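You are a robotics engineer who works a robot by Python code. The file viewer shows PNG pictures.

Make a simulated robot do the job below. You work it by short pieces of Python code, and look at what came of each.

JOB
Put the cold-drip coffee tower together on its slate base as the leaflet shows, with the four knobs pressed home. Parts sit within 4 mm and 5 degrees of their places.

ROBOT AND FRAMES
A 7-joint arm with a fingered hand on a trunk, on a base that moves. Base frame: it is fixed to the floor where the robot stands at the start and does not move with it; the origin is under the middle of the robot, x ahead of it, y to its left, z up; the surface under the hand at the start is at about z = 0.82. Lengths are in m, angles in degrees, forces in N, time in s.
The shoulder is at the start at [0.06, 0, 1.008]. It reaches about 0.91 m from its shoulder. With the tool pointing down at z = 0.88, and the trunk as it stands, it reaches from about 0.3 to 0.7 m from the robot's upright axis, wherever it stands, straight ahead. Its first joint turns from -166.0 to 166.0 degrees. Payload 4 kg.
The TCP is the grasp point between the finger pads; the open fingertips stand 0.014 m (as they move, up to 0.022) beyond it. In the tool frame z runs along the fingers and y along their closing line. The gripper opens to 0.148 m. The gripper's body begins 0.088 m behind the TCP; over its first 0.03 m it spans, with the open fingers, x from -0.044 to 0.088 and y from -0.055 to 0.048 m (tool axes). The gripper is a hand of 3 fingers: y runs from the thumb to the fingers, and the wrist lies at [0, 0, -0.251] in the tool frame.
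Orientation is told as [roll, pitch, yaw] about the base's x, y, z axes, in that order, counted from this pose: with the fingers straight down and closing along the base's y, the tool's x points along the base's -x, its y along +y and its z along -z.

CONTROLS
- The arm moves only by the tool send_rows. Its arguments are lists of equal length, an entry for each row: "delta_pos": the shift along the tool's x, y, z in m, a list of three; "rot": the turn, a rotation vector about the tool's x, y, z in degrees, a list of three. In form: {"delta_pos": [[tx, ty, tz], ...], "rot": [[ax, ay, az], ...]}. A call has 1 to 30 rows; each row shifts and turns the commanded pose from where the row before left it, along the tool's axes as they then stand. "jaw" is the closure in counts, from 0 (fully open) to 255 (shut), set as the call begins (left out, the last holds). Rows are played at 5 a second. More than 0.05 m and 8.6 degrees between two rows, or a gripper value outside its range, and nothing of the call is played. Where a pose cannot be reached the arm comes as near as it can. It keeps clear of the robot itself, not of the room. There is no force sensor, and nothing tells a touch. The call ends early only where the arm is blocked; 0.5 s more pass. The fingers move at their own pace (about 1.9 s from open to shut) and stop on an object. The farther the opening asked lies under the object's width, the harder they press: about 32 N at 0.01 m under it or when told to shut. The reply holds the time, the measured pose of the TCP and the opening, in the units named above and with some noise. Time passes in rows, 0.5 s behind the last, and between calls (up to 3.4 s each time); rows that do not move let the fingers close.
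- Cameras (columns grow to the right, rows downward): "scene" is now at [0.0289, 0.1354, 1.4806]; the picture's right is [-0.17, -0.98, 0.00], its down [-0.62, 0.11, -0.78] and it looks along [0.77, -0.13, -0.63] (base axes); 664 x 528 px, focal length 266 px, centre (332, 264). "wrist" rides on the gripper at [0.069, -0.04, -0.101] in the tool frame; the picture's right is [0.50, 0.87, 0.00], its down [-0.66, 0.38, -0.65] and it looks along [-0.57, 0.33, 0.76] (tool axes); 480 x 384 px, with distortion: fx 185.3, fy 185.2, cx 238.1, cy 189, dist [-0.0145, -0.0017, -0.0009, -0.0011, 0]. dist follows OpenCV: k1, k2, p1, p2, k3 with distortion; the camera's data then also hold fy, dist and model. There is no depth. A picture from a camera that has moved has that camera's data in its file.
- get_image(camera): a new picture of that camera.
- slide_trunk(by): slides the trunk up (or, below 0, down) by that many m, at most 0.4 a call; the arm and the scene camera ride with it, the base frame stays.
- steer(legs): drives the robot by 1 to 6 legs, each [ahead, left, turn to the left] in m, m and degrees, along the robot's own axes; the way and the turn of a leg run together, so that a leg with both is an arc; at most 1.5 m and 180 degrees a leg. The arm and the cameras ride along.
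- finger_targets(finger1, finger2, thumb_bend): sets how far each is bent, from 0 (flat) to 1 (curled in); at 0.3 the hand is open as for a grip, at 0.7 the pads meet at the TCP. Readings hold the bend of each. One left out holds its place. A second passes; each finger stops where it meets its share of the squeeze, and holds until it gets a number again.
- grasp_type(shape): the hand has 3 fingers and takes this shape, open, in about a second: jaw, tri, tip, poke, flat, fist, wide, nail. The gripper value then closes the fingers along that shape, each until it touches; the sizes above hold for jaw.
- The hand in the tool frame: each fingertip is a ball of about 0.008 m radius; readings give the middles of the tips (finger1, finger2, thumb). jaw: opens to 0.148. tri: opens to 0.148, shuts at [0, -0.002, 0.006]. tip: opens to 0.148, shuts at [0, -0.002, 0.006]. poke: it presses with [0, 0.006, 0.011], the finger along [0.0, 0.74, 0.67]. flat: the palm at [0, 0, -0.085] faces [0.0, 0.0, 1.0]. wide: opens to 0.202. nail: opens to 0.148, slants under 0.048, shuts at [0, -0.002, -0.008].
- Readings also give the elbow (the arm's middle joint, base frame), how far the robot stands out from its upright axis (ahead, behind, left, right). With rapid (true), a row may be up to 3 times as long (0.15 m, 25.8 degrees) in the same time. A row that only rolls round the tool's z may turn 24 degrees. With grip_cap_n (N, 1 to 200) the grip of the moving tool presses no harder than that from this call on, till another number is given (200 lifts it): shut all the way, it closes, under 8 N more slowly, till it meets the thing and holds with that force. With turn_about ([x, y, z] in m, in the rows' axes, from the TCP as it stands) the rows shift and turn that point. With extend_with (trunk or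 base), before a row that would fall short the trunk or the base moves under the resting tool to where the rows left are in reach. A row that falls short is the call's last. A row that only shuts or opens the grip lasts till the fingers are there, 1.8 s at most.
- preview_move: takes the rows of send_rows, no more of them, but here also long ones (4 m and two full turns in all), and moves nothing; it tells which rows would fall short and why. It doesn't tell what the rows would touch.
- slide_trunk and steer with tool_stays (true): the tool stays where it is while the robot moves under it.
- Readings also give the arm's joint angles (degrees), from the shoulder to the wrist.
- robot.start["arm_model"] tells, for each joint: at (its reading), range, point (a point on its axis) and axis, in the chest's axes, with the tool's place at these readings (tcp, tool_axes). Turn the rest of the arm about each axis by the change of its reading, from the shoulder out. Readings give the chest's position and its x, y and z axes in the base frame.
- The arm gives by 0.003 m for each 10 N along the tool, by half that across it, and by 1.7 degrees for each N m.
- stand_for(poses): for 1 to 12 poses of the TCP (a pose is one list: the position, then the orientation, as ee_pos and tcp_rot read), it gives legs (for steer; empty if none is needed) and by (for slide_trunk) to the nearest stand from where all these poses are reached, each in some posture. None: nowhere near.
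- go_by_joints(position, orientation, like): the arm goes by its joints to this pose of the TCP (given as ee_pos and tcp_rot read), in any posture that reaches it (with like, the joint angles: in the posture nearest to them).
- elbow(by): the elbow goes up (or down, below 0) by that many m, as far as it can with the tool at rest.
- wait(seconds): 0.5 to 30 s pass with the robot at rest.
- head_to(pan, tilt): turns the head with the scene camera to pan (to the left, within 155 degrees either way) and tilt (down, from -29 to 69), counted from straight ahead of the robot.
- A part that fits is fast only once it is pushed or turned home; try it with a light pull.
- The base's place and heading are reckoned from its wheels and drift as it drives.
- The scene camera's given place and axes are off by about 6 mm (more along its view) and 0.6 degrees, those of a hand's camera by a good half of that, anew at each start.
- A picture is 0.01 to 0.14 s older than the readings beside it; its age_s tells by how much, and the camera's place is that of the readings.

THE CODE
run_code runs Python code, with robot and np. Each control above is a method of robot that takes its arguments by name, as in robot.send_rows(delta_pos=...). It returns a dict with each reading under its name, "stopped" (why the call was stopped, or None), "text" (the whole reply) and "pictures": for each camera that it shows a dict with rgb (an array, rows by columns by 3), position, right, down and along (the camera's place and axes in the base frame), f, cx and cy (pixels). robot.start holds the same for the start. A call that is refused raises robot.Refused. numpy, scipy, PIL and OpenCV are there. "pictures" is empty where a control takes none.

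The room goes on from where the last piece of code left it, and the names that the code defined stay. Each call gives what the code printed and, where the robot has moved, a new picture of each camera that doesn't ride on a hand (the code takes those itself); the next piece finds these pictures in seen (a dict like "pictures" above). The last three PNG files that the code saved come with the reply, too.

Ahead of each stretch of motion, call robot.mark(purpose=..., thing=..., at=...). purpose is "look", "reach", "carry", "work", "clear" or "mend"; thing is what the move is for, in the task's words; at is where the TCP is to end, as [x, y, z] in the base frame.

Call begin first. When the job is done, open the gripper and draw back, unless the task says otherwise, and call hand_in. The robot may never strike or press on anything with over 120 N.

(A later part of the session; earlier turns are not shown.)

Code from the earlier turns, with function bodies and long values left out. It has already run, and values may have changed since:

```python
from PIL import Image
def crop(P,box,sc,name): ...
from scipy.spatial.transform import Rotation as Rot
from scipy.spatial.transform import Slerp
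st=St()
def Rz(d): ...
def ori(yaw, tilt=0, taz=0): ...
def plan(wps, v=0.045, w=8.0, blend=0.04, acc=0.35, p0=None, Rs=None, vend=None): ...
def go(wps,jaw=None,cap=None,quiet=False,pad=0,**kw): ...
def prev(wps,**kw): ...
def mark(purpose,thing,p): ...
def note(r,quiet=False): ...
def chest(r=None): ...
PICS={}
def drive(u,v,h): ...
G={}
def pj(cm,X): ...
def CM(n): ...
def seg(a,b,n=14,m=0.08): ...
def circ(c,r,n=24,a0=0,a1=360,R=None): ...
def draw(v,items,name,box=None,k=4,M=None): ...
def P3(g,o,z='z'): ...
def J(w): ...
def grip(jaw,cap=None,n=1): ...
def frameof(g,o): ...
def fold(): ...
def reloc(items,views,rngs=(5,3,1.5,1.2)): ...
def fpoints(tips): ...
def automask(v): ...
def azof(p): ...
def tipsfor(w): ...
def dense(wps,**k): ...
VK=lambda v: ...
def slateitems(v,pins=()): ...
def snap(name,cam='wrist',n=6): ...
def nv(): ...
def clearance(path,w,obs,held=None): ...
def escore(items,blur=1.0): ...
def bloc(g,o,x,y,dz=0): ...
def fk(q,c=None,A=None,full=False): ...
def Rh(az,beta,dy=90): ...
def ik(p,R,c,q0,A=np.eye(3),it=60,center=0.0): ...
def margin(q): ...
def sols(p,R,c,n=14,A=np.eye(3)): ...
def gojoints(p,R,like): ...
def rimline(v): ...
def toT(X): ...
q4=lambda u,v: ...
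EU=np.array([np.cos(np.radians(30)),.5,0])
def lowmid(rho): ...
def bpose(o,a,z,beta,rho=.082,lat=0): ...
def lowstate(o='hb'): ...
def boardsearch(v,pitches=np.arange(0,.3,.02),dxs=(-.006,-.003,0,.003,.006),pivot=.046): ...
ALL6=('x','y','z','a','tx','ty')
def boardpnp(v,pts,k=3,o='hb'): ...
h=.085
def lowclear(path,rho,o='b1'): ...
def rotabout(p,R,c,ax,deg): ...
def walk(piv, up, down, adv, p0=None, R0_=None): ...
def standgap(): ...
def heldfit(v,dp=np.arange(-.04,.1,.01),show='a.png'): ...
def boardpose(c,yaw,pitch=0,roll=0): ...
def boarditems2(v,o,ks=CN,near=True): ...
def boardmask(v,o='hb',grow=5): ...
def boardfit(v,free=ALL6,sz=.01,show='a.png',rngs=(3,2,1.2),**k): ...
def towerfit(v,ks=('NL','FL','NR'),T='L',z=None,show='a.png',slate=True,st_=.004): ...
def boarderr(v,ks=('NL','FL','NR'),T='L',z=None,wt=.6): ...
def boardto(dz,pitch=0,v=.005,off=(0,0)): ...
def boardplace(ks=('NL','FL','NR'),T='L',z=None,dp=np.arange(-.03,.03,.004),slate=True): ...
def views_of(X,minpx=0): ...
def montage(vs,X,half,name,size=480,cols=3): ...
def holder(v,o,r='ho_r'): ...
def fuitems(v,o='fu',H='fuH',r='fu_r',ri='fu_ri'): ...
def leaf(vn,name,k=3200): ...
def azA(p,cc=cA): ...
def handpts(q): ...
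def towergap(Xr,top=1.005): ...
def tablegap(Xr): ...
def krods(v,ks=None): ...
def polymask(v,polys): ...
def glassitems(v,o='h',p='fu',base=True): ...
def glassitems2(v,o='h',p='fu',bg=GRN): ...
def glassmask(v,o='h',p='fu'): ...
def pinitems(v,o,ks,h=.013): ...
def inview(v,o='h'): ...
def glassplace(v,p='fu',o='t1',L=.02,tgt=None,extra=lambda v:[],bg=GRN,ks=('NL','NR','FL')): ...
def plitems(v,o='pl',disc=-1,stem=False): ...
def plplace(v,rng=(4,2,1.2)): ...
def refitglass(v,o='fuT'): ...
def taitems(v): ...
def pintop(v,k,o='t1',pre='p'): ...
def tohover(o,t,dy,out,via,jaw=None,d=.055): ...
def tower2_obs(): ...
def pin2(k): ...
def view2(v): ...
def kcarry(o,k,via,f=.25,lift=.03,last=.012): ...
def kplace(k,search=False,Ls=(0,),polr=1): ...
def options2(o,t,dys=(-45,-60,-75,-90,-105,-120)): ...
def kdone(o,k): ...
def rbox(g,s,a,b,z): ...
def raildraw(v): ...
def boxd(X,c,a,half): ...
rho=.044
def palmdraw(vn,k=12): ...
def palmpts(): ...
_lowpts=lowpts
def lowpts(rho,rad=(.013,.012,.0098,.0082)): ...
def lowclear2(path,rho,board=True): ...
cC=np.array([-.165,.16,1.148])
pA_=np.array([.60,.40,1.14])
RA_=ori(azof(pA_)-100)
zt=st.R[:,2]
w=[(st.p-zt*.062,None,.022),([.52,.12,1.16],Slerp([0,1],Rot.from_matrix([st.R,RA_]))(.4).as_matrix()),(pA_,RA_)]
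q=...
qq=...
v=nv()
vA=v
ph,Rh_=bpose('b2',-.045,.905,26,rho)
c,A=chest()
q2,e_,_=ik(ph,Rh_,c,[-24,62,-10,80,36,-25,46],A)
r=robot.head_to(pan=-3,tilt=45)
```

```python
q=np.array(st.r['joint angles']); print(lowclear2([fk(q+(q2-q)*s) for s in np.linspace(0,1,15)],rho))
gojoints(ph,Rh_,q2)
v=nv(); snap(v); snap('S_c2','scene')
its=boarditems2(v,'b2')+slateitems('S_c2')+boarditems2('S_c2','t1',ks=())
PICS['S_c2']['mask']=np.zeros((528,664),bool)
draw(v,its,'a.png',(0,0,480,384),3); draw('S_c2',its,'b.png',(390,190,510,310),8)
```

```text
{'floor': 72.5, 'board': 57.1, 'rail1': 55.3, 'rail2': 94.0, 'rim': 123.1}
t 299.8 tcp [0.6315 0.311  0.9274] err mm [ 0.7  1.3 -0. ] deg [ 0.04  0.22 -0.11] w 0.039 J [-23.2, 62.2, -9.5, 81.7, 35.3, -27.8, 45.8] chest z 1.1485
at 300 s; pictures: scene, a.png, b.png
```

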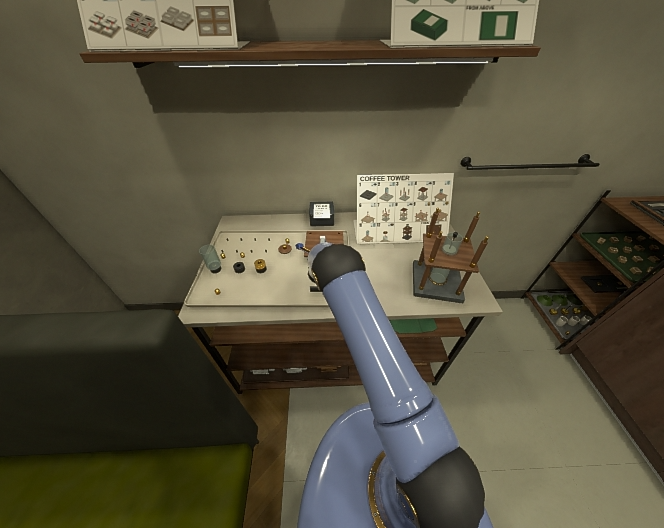

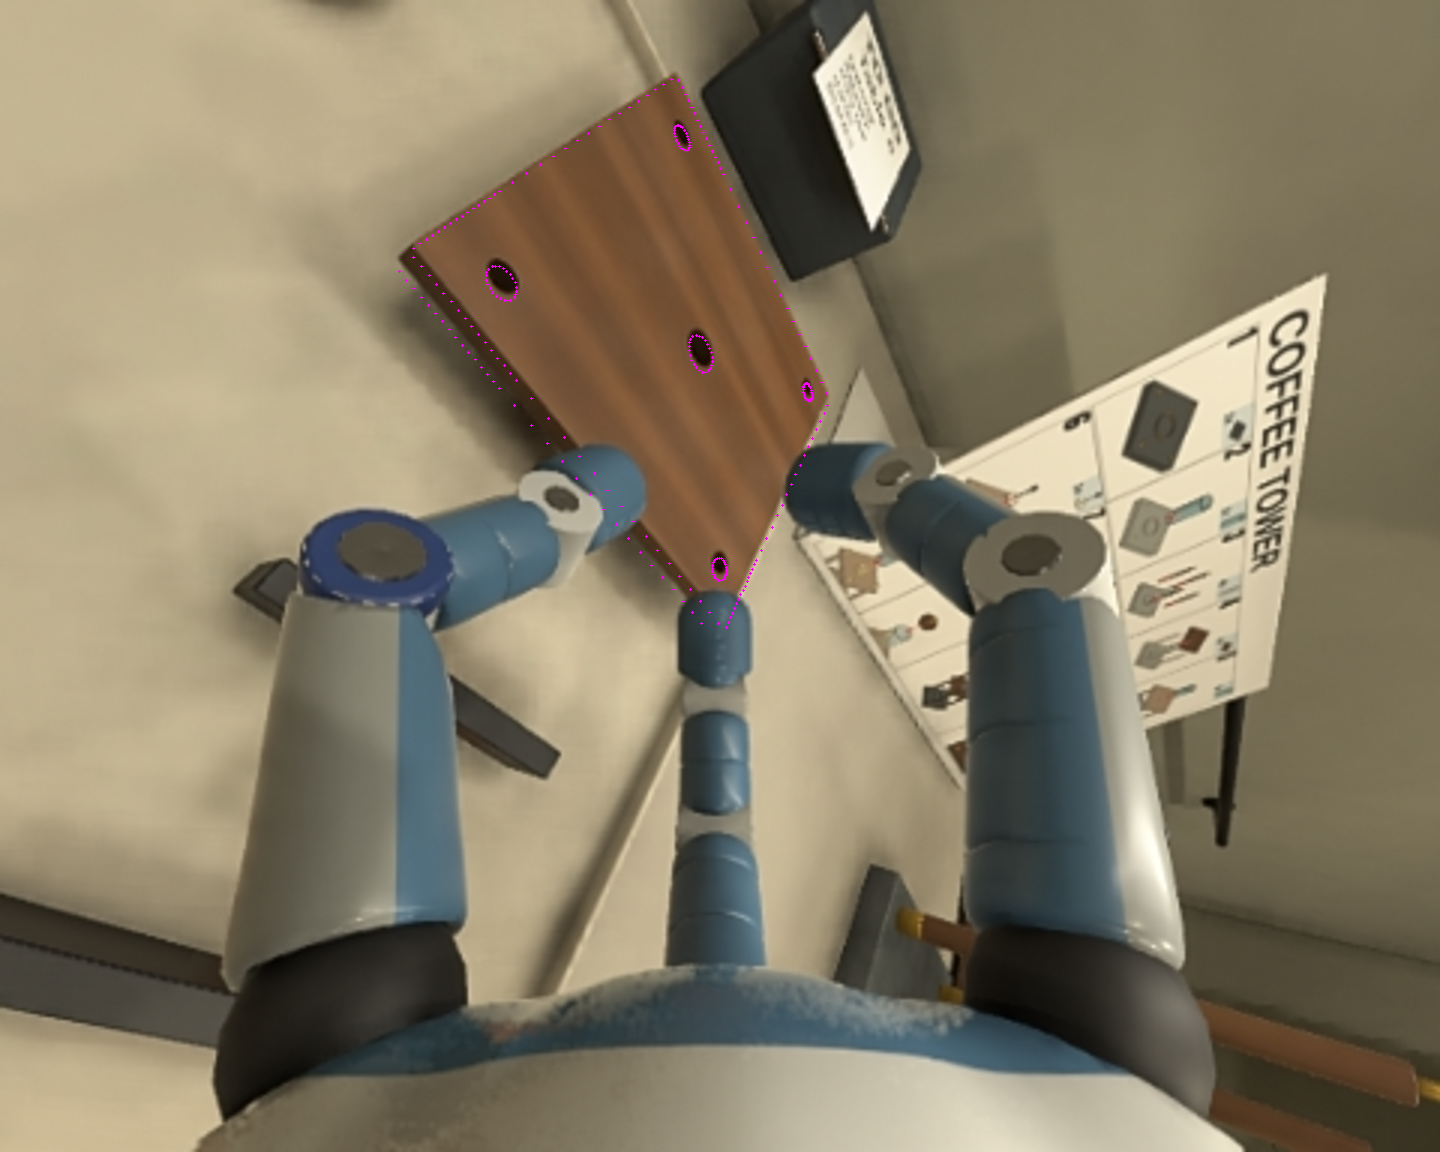

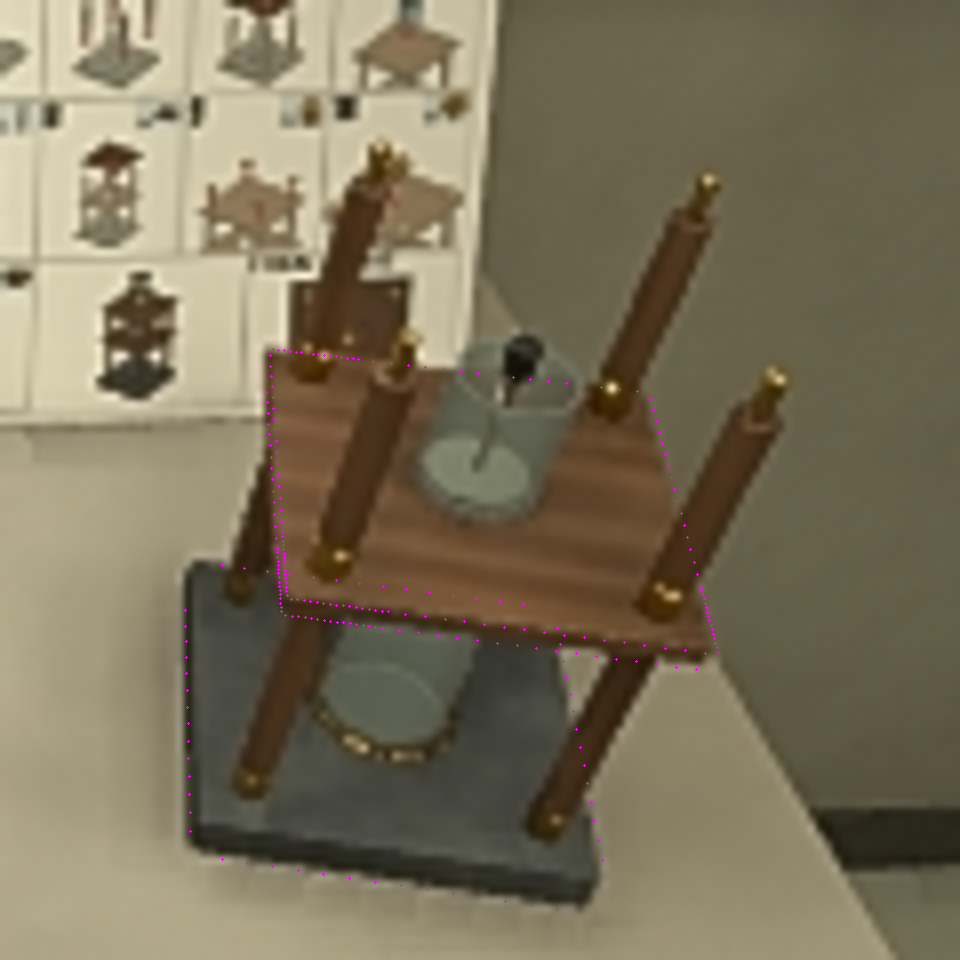

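```python
PICS['S_c2']['mask']=polymask('S_c2',[[(430,262),(430,236),(470,240),(474,268)]])
G.update({'hb_'+a:G['b2_'+a] for a in ALL6}); it,M=boardfit(v,show=None,rngs=(4,2,1.2))
its=boarditems2(v,'b2')+slateitems('S_c2')+boarditems2('S_c2','t1',ks=())
M=reloc(its,[v,'S_c2'],rngs=(3,2.5,1.5,1.2)); print({k:round(G[k],4) for k in VK(v)+VK('S_c2')}); fold()
draw(v,its,'a.png',(120,10,300,230),6,M)
```

```text
hb_x=0.7592(0.1) hb_y=0.3049(0.0) hb_z=0.8572(0.1) hb_a=-0.0456(0.6) hb_tx=0.0015(0.7) hb_ty=0.0007(0.9) | n 237 med 0.09 rms 0.13
board in tool [-0.0053 -0.0043  0.146 ] normal [ 0.7783  0.448  -0.44  ] x axis [0.3829 0.2168 0.898 ]
st9_x=-0.0030(0.5) st9_y=-0.0003(0.8) st9_a=-0.0017(1.2) | n 417 med 0.12 rms 0.23
{'W116_tx': np.float64(-0.0001), 'W116_ty': np.float64(0.0002), 'W116_tz': np.float64(0.0004), 'W116_rx': np.float64(0.0006), 'W116_ry': np.float64(-0.0014), 'W116_rz': np.float64(-0.0006), 'S_c2_tx': np.float64(0.0001), 'S_c2_ty': np.float64(-0.0002), 'S_c2_tz': np.float64(0.0001), 'S_c2_rx': np.float64(0.0007), 'S_c2_ry': np.float64(-0.0013), 'S_c2_rz': np.float64(-0.0008)}
at 300 s; pictures: a.png
```

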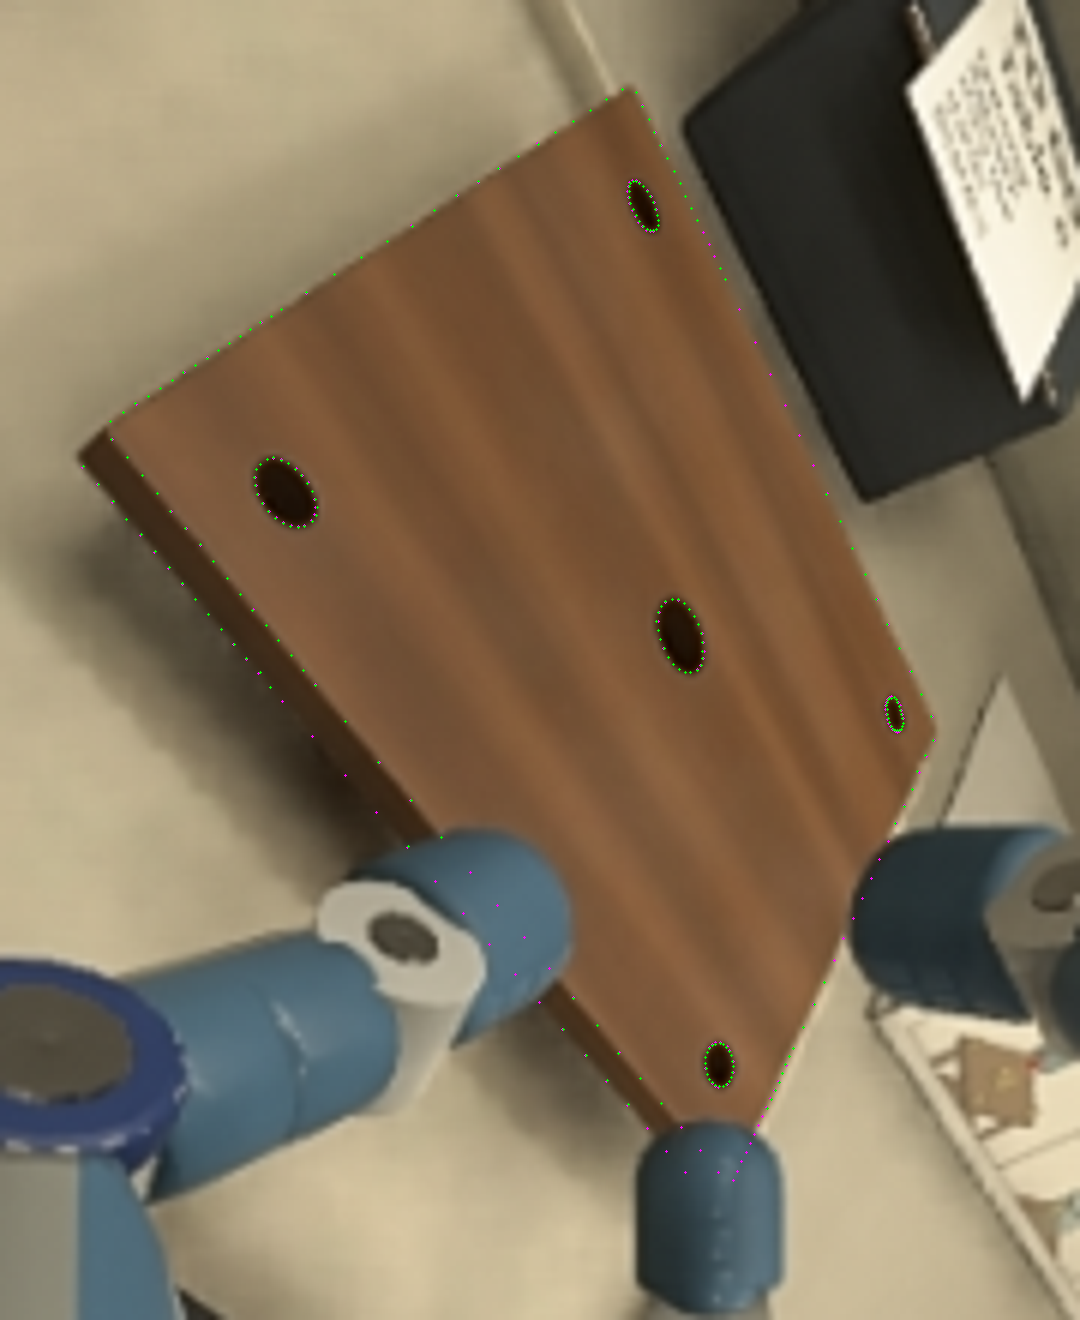

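```python
off=st.p-st.mp
w=[(*bpose('b2',-.026,.868,25.5,rho),.018),(*bpose('b2',-.012,.843,25,rho),.010)]
w=[(p+off*.5,R,s) for p,R,s in w]
go(w,jaw=J(.072),cap=200,blend=.01,w=3); print(st.r['fingertips'])
def b2look():
    v=nv(); snap(v); G.update({'hb_'+a:G['b2_'+a] for a in ALL6}); it,M=boardfit(v,rngs=(3,2,1.2)); return lowstate()
B=b2look()
```

```text
t 302.7 tcp [0.6634 0.309  0.8644] err mm [ 0.3  1.  -0.9] deg [-0.09  0.23  0.1 ] w 0.0717 J [-21.3, 75.9, -9.7, 65.5, 36.9, -26.4, 44.5] chest z 1.1485  
[[0.0376, 0.022, 0.006], [-0.0378, 0.022, 0.0058], [-0.0002, -0.0438, 0.0059]]
hb_x=0.7563(0.1) hb_y=0.3035(0.0) hb_z=0.8575(0.0) hb_a=-0.0466(0.6) hb_tx=0.0020(0.5) hb_ty=0.0006(0.7) | n 228 med 0.09 rms 0.13
board in tool [0.0287 0.0171 0.087 ] normal [ 0.7834  0.4544 -0.4241] x axis [0.3674 0.2118 0.9056]
tips in board frame (depth, left, above top) mm: [[16.0, 0.3, 43.6], [-11.9, -37.5, -15.4], [-11.9, 38.3, -15.9]]
at 303 s; pictures: scene, a.png
```

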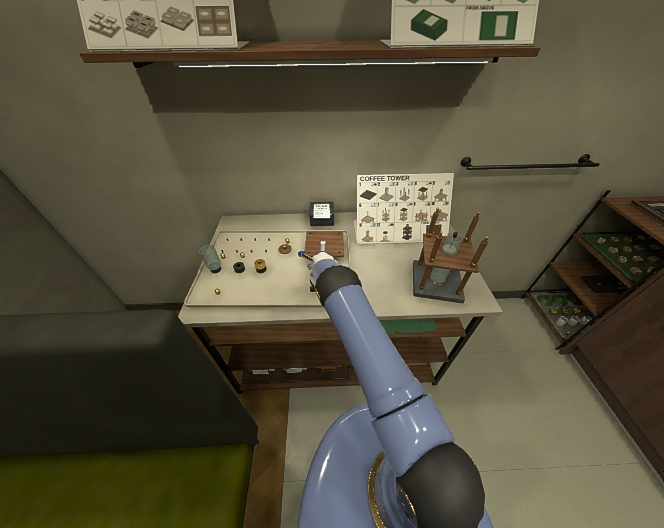

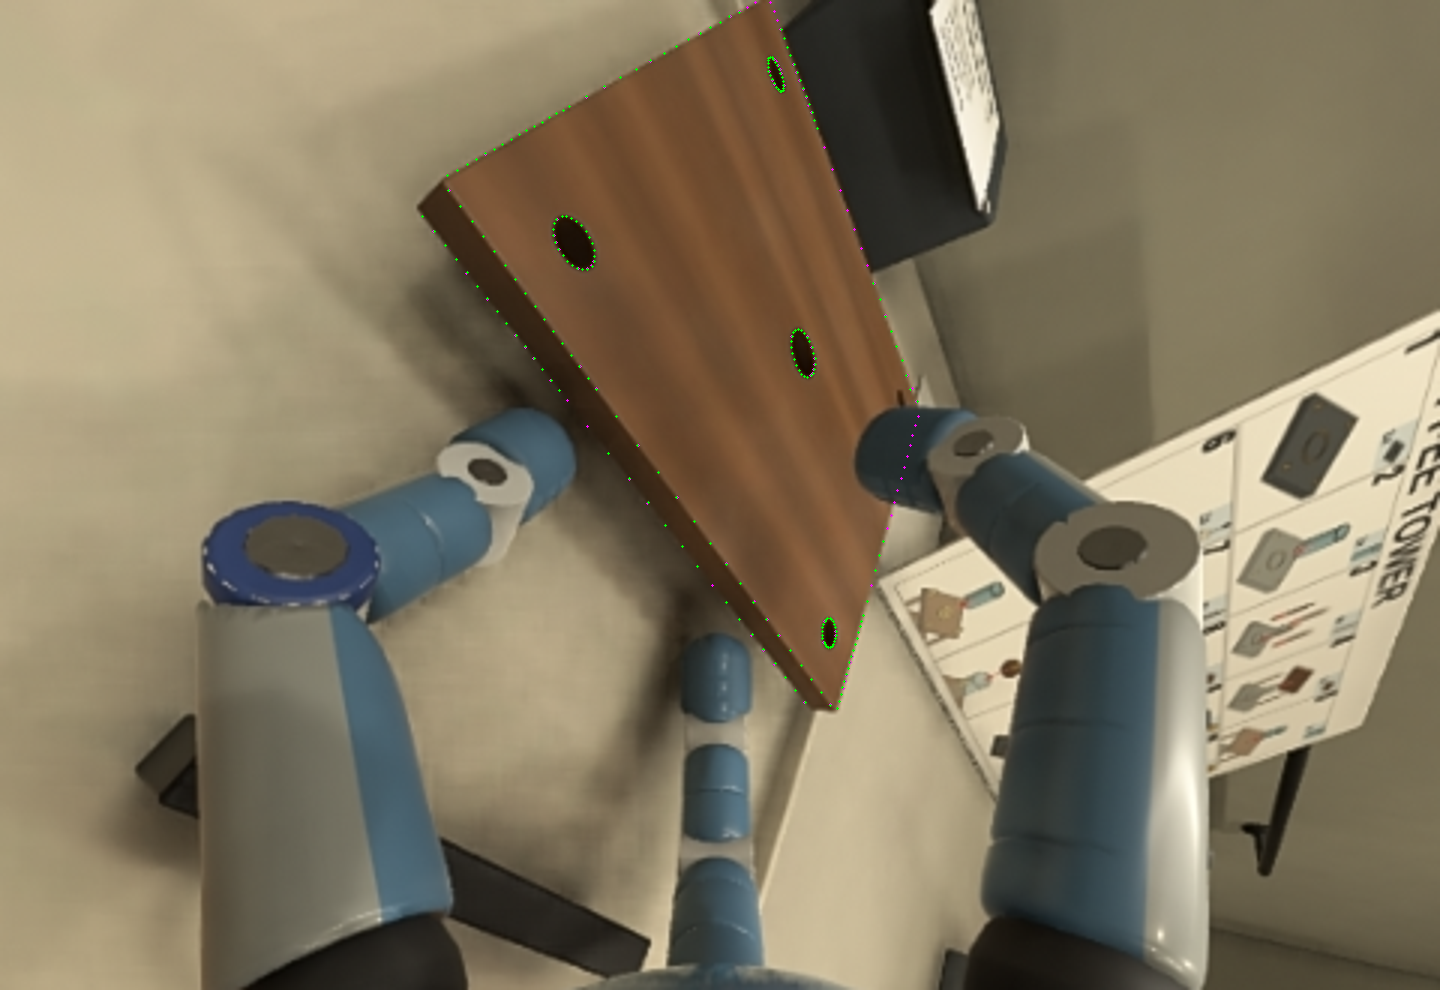

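```python
off=st.p-st.mp+(P3(G,'hb')-P3(G,'b2'))*[1,1,1]; print(off)
way=[(-.005,.8375,24.3),(.003,.835,23.3),(.0125,.8343,22.8)]
for x in way: print(x,lowclear2([bpose('b2',*x,rho)],rho))
go([(bpose('b2',*x,rho)[0]+off,bpose('b2',*x,rho)[1],.005) for x in way],blend=.002,w=2,acc=.6)
B=b2look()
```

```text
[-0.0005 -0.0006  0.0007]
(-0.005, 0.8375, 24.3) {'floor': 4.8, 'board': 3.6, 'rail1': 4.7, 'rail2': 36.8, 'rim': 68.1}
(0.003, 0.835, 23.3) {'floor': 2.3, 'board': 3.2, 'rail1': 3.0, 'rail2': 28.8, 'rim': 64.0}
(0.0125, 0.8343, 22.8) {'floor': 1.6, 'board': 0.9, 'rail1': 0.8, 'rail2': 19.3, 'rim': 65.1}
t 304.2 tcp [0.6864 0.3078 0.8571] err mm [ 0.   1.3 -0.5] deg [-0.19  0.03 -0.11] w 0.0717 J [-20.6, 81.1, -10.7, 56.8, 39.2, -25.3, 42.4] chest z 1.1485  
hb_x=0.7565(0.1) hb_y=0.3034(0.0) hb_z=0.8572(0.0) hb_a=-0.0488(0.5) hb_tx=0.0007(0.5) hb_ty=0.0017(0.7) | n 214 med 0.09 rms 0.14
board in tool [0.0235 0.0138 0.0657] normal [ 0.7971  0.4628 -0.3877] x axis [0.3363 0.193  0.9218]
tips in board frame (depth, left, above top) mm: [[36.3, 0.1, 38.2], [10.8, -37.7, -21.9], [10.8, 38.0, -22.4]]
at 304 s; pictures: scene, a.png
```

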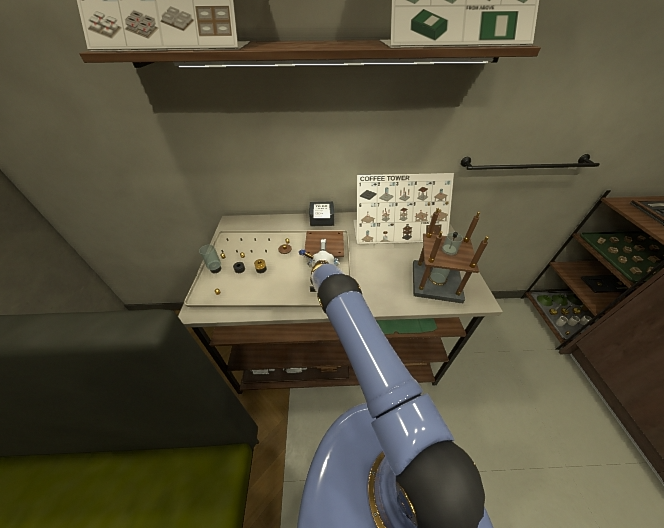

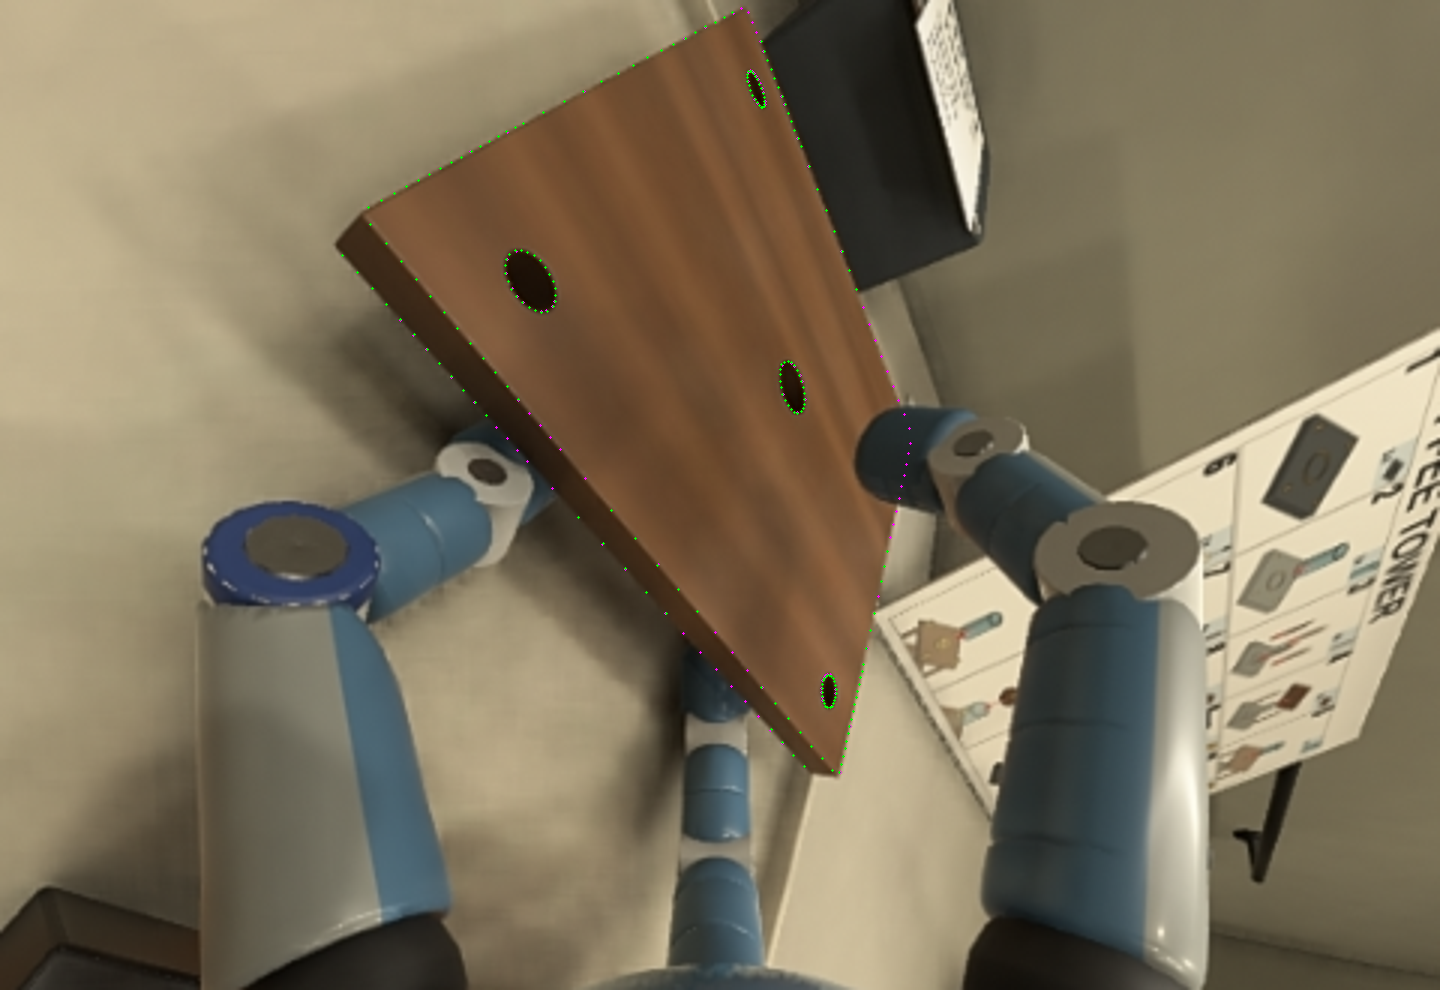

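```python
t=np.array(st.r['fingertips']); Fb=Rz(np.degrees(G['hb_a'])); E0=bloc(G,'hb',-.085,0,-G['bt']); PV=bloc(G,'hb',.044,0,-G['bt']); L0=.0133; p0_=10.
def rollpose(th,p,phi,psi):
    if p>=p0_: a=np.radians(p-p0_); tip=np.array([-.0093*np.sin(a)+L0*np.cos(a),.038,-.0093*np.cos(a)-L0*np.sin(a)])
    else: tip=np.array([L0+.007*np.radians(p0_-p),.038,-np.interp(p,[0,p0_],[.0068,.0093])])
    Rb=Rz(psi)@Rot.from_euler('x',phi,degrees=True).as_matrix()@Rh(0,p,-150); Q=Rot.from_rotvec(Fb[:,1]*np.radians(th)).as_matrix()
    X=PV+Q@(E0+Fb@tip-PV); R=Q@Fb@Rb; return X-R@t[2],R
way=[(1.2,21.6,2.2,0),(5.5,13,2.6,0),(8.5,5,2.6,4),(10.2,.5,2.6,8.5)]
for x in [(0,22.8,0,0)]+way: p_,R_=rollpose(*x); print(x,np.round(p_,4),np.round(p_+t[1:]@R_.T,4).tolist(),lowclear2([(p_,R_)],rho,False))
off=st.p-st.mp; w=[(rollpose(*x)[0]+off,rollpose(*x)[1],.006) for x in way]; print(st.mp)
print(lowclear2([(p-off,R) for p,R in dense(w)],rho,False)); prev(w,blend=.003,w=4)
```

```text
(0, 22.8, 0, 0) [0.6856 0.307  0.8583] [[0.6807, 0.2693, 0.836], [0.6843, 0.345, 0.8357]] {'floor': 3.0, 'board': 9000.0, 'rail1': 2.3, 'rail2': 20.6, 'rim': 65.8}
(1.2, 21.6, 2.2, 0) [0.6856 0.3062 0.8596] [[0.6807, 0.2693, 0.8358], [0.6844, 0.345, 0.8384]] {'floor': 2.8, 'board': 9000.0, 'rail1': 3.5, 'rail2': 20.5, 'rim': 66.9}
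(5.5, 13, 2.6, 0) [0.6852 0.3061 0.87  ] [[0.6818, 0.2693, 0.8458], [0.6858, 0.3449, 0.8489]] {'floor': 12.8, 'board': 9000.0, 'rail1': 6.5, 'rail2': 19.1, 'rim': 60.0}
(8.5, 5, 2.6, 4) [0.6874 0.3058 0.8775] [[0.6884, 0.2692, 0.8529], [0.6874, 0.3448, 0.8568]] {'floor': 17.9, 'board': 9000.0, 'rail1': 5.4, 'rail2': 13.3, 'rim': 49.6}
(10.2, 0.5, 2.6, 8.5) [0.6903 0.3054 0.8812] [[0.6952, 0.2695, 0.8562], [0.6885, 0.3448, 0.8612]] {'floor': 18.2, 'board': 9000.0, 'rail1': 4.9, 'rail2': 7.9, 'rim': 45.6}
[0.6855 0.3071 0.8576]
{'floor': 2.5, 'board': 9000.0, 'rail1': 2.2, 'rail2': 7.9, 'rim': 45.6}
8 rows: every row is in reach
fingertips at the last pose, as now bent (base frame): [[0.772, 0.021, 0.923], [0.751, -0.007, 0.856], [0.772, 0.066, 0.861]]
at 304 s; pictures: scene
```

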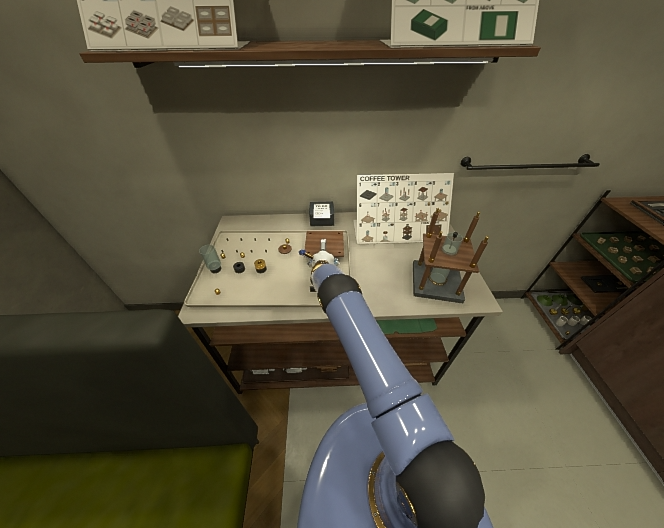

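```python
go(w,blend=.003,w=4); print(st.r['fingertips'])
v=nv(); snap(v); G['hb_tx']=.17; G['hb_z']+=.0075; G['hb_x']+=.002
boardsearch(v,pitches=np.arange(-.05,.05,.01),dxs=(-.002,0,.002,.004)); boardfit(v); B=lowstate()
```

```text
t 306.1 tcp [0.6897 0.3049 0.8811] err mm [-1.5  0.2 -0.1] deg [ 0.21 -0.05 -0.22] w 0.07 J [-14.7, 82.1, -5.3, 60.3, 11.4, -41.5, 62.4] chest z 1.1485  
[[0.0376, 0.022, 0.006], [-0.0378, 0.022, 0.0058], [0.0006, -0.0438, 0.0073]]
hb_x=0.7611(0.1) hb_y=0.3023(0.0) hb_z=0.8648(0.1) hb_a=-0.0423(0.8) hb_tx=0.1766(0.6) hb_ty=-0.0112(0.5) | n 194 med 0.13 rms 0.19
board in tool [-0.0067  0.0071  0.0723] normal [ 0.8885  0.4587 -0.0112] x axis [-0.054   0.1288  0.9902]
tips in board frame (depth, left, above top) mm: [[18.9, -2.2, 47.0], [22.8, -36.5, -20.0], [13.7, 39.0, -16.1]]
at 306 s; pictures: scene, a.png
```

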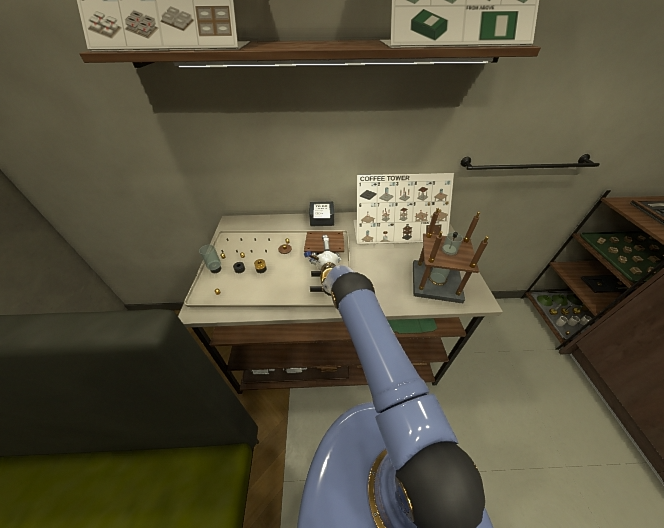

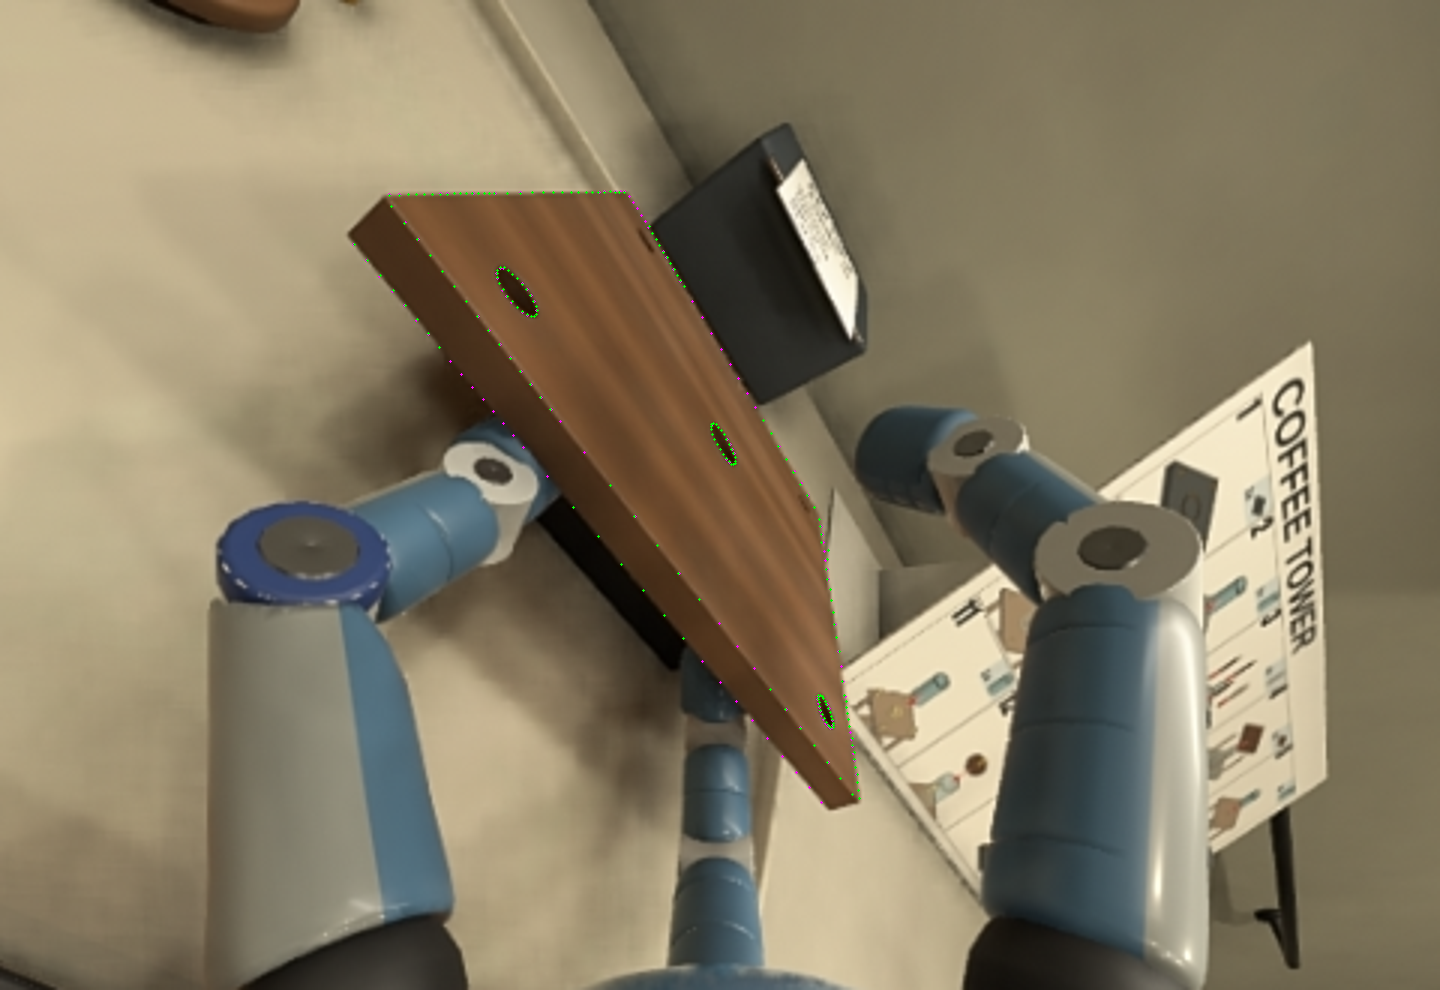

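```python
w=walk(1,.0058,.001,.0108); print(lowclear2(dense(w),rho,False))
go(w,blend=.001,w=5)
v=nv(); snap(v); boardsearch(v,pitches=np.arange(-.02,.05,.01),dxs=(-.002,0,.002,.004)); boardfit(v,show='b.png'); B=lowstate()
assert B[1:,0].min()+.085>.018
r=robot.finger_targets(finger1=.785); note(r); print(r['fingertips'],r['bend'])
r=robot.wait(seconds=.7); note(r); print(r['fingertips'],r['bend'])
def boardsearch3(v,dps=np.arange(-.14,.08,.02),drs=np.arange(-.1,.11,.025),dzs=(-.004,-.002,0,.002),das=(0,)):
    automask(v); it=boarditems2(v,'hb'); g0={k:G[k] for k in G if k.startswith('hb_')}; best=None; a=G['hb_a']; e=np.array([np.cos(a),np.sin(a),0]); l=np.array([-e[1],e[0],0])
    for dp in dps:
      for dr in drs:
        for dz in dzs:
          for da in das:
            G.update(g0); G.update(hb_z=g0['hb_z']+dz-.065*dp,hb_tx=g0['hb_tx']+dp*e[0]+dr*l[0],hb_ty=g0['hb_ty']+dp*e[1]+dr*l[1],hb_a=a+da,hb_x=g0['hb_x']+.065*da*l[0],hb_y=g0['hb_y']+.065*da*l[1]); s=escore(it,1.5)
            if best is None or s>best[0]: best=(s,{k:G[k] for k in g0})
    G.update(best[1])
v=nv(); snap(v); boardsearch3(v); boardfit(v,rngs=(4,3,2,1.2)); B=lowstate()
```

```text
turn -8.145381385369836 tips [[0.7053, 0.3028, 0.9228], [0.6961, 0.2688, 0.8562], [0.6908, 0.3446, 0.8616]] -> [[0.7109, 0.3086, 0.9244], [0.6971, 0.2687, 0.8619], [0.7013, 0.3447, 0.8588]]
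{'floor': 19.1, 'board': 9000.0, 'rail1': 5.6, 'rail2': 7.4, 'rim': 46.5}
t 307.4 tcp [0.6969 0.3085 0.8825] err mm [ 0.   0.9 -0.2] deg [0.11 0.01 0.1 ] w 0.072 J [-19.3, 84.3, -8.5, 54.4, 31.3, -38.4, 45.2] chest z 1.1485  
hb_x=0.7631(0.1) hb_y=0.3032(0.0) hb_z=0.8652(0.1) hb_a=-0.0525(0.6) hb_tx=0.1957(0.6) hb_ty=-0.0089(0.5) | n 166 med 0.14 rms 0.20
board in tool [-0.0049 -0.0009  0.0681] normal [0.8447 0.5352 0.0046] x axis [-0.0111  0.0088  0.9999]
tips in board frame (depth, left, above top) mm: [[22.6, 2.6, 47.9], [23.2, -37.8, -15.8], [22.5, 38.3, -18.8]]
t 308.7 tcp [0.6973 0.3072 0.8817] err mm [ 0.4 -0.4 -1. ] deg [0.11 0.01 0.1 ] w 0.0295 J [-19.3, 84.5, -8.5, 54.2, 31.4, -38.4, 45.1] chest z 1.1485  
[[-0.0003, 0.0001, -0.0024], [-0.0399, 0.0209, 0.0054], [0.0004, -0.0439, 0.0061]] [0.76, 0.5, 0.5]
t 309.4 tcp [0.6972 0.3073 0.8816] err mm [ 0.4 -0.3 -1.1] deg [-0.02  0.24  0.35] w 0.0293 J [-19.3, 84.4, -8.5, 54.3, 31.4, -38.2, 44.9] chest z 1.1485  
[[-0.0049, -0.0021, -0.0043], [-0.043, 0.0189, 0.0054], [-0.0005, -0.0455, 0.006]] [0.77, 0.5, 0.5]
hb_x=0.7623(0.2) hb_y=0.3043(0.0) hb_z=0.8698(0.1) hb_a=-0.0465(0.7) hb_tx=0.1545(0.9) hb_ty=0.0898(0.9) | n 123 med 0.26 rms 0.50
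board in tool [0.0002 0.0006 0.0668] normal [ 0.8903  0.4533 -0.0424] x axis [0.0323 0.0301 0.999 ]
tips in board frame (depth, left, above top) mm: [[13.8, -0.7, -2.8], [22.9, -36.6, -27.6], [22.9, 40.1, -19.0]]
at 309 s; pictures: scene, b.png, a.png
```

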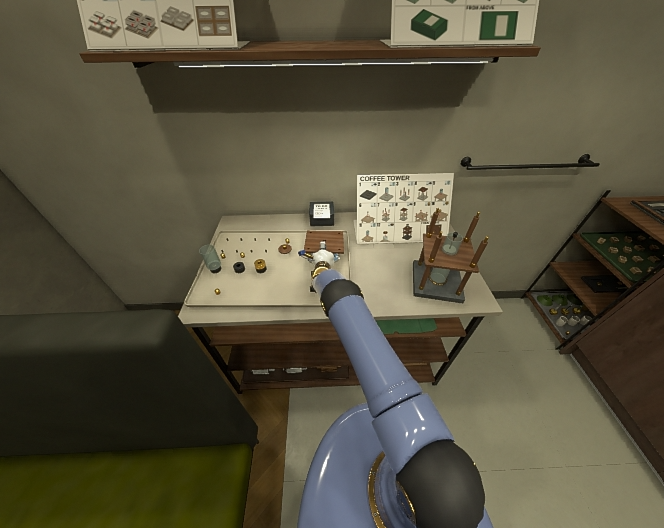

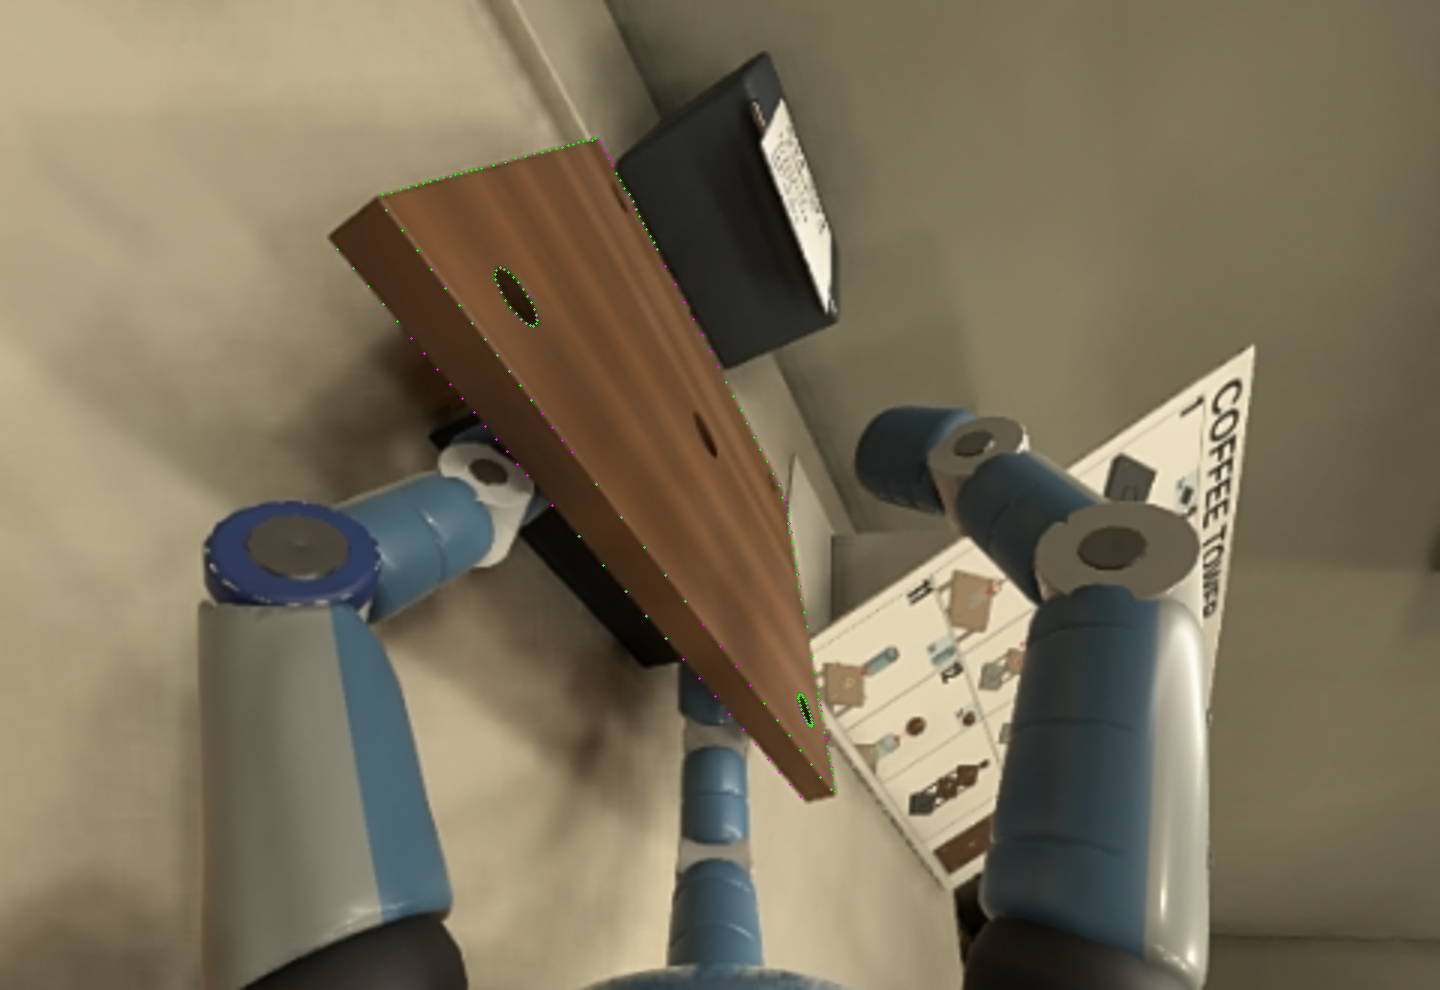

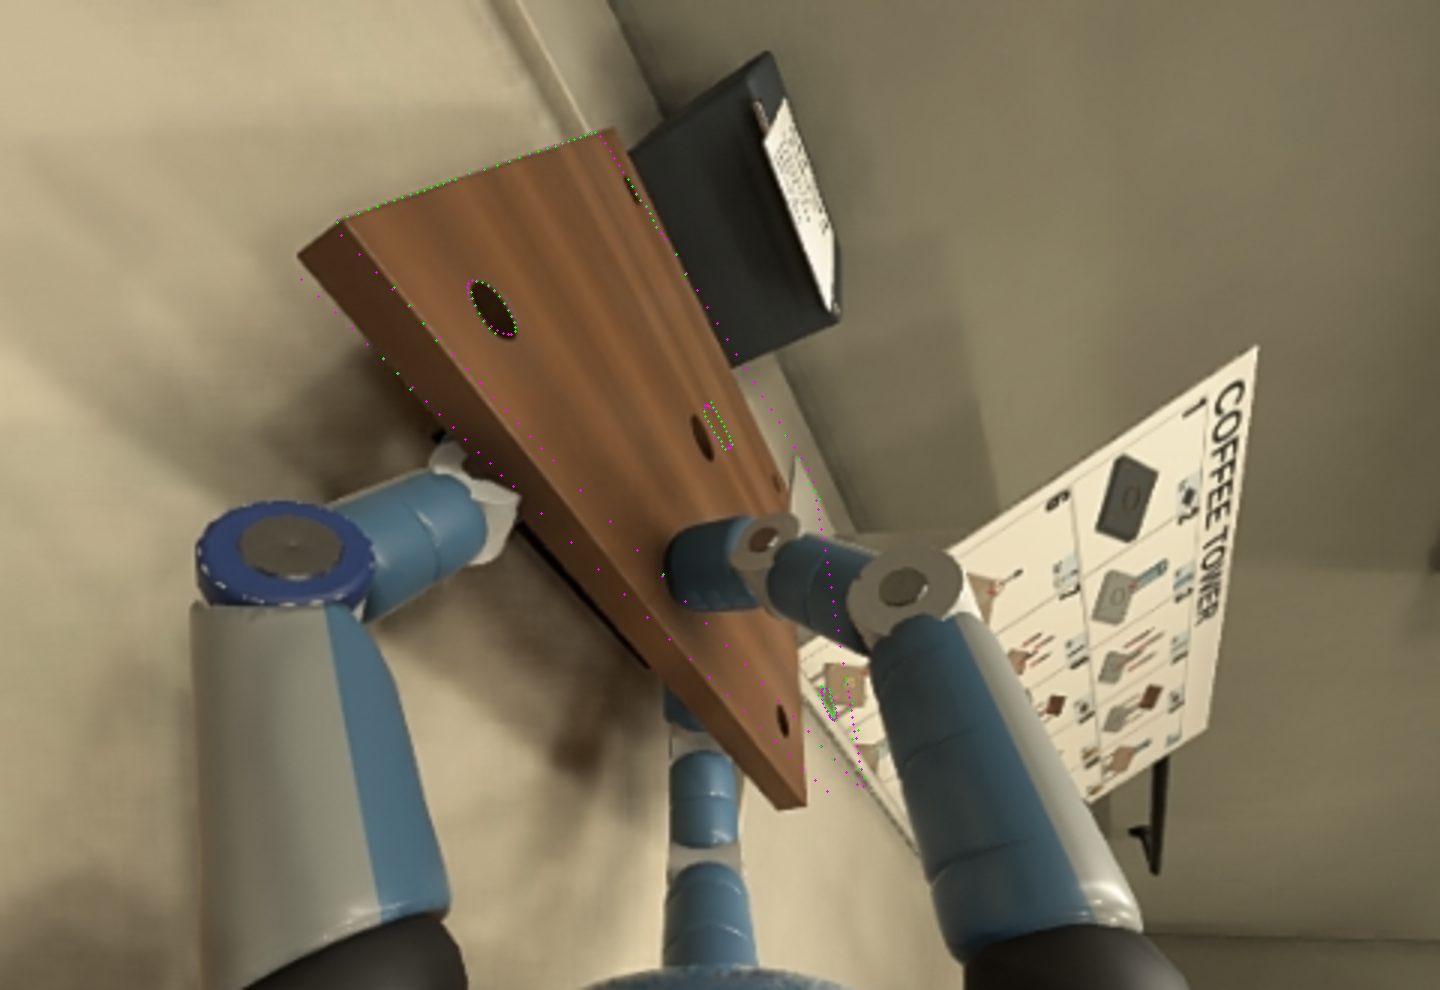

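```python
boardpnp(v,[((-h,h),(343,218)),((h,h),(615,127)),((-h,-h),(807,803)),((-.066,.066),(492,308)),((.066,.066),(635,190)),((0,0),(703,437)),((.066,-.066),(777,482)),((-.066,-.066),(783,720)),((-h,h,-.0096),(297,256)),((-h,-h,-.0096),(780,811))])
boardfit(v,rngs=(2,1.2)); B=lowstate()
F=frameof(G,'hb'); print('gap to far rail ends mm',[round((-(PV+s*.05*Fb[:,1]-P3(G,'hb'))@F[:,2]-.0096)*1e3,1) for s in(-1,1)])
```

```text
{'x': np.float64(0.7615), 'y': np.float64(0.3029), 'z': np.float64(0.864), 'a': np.float64(-0.0566), 'tx': np.float64(0.1187), 'ty': np.float64(-0.0218)} res [-0.2  0.   0.1 -0.1  0.2  0.7  0.9  0.7 -0.5  0.4  0.2 -0.   0.4  0.1  0.  -0.8 -0.3 -0.4 -0.6 -0.5]
hb_x=0.7607(0.1) hb_y=0.3031(0.0) hb_z=0.8638(0.1) hb_a=-0.0533(0.6) hb_tx=0.1231(0.6) hb_ty=-0.0286(0.6) | n 177 med 0.10 rms 0.15
board in tool [-0.0057 -0.0016  0.0664] normal [ 0.8295  0.5543 -0.0689] x axis [0.0499 0.0493 0.9975]
tips in board frame (depth, left, above top) mm: [[14.5, -0.0, 5.3], [23.3, -38.6, -15.4], [22.8, 38.6, -15.8]]
gap to far rail ends mm [np.float64(0.4), np.float64(2.7)]
at 309 s; pictures: a.png
```

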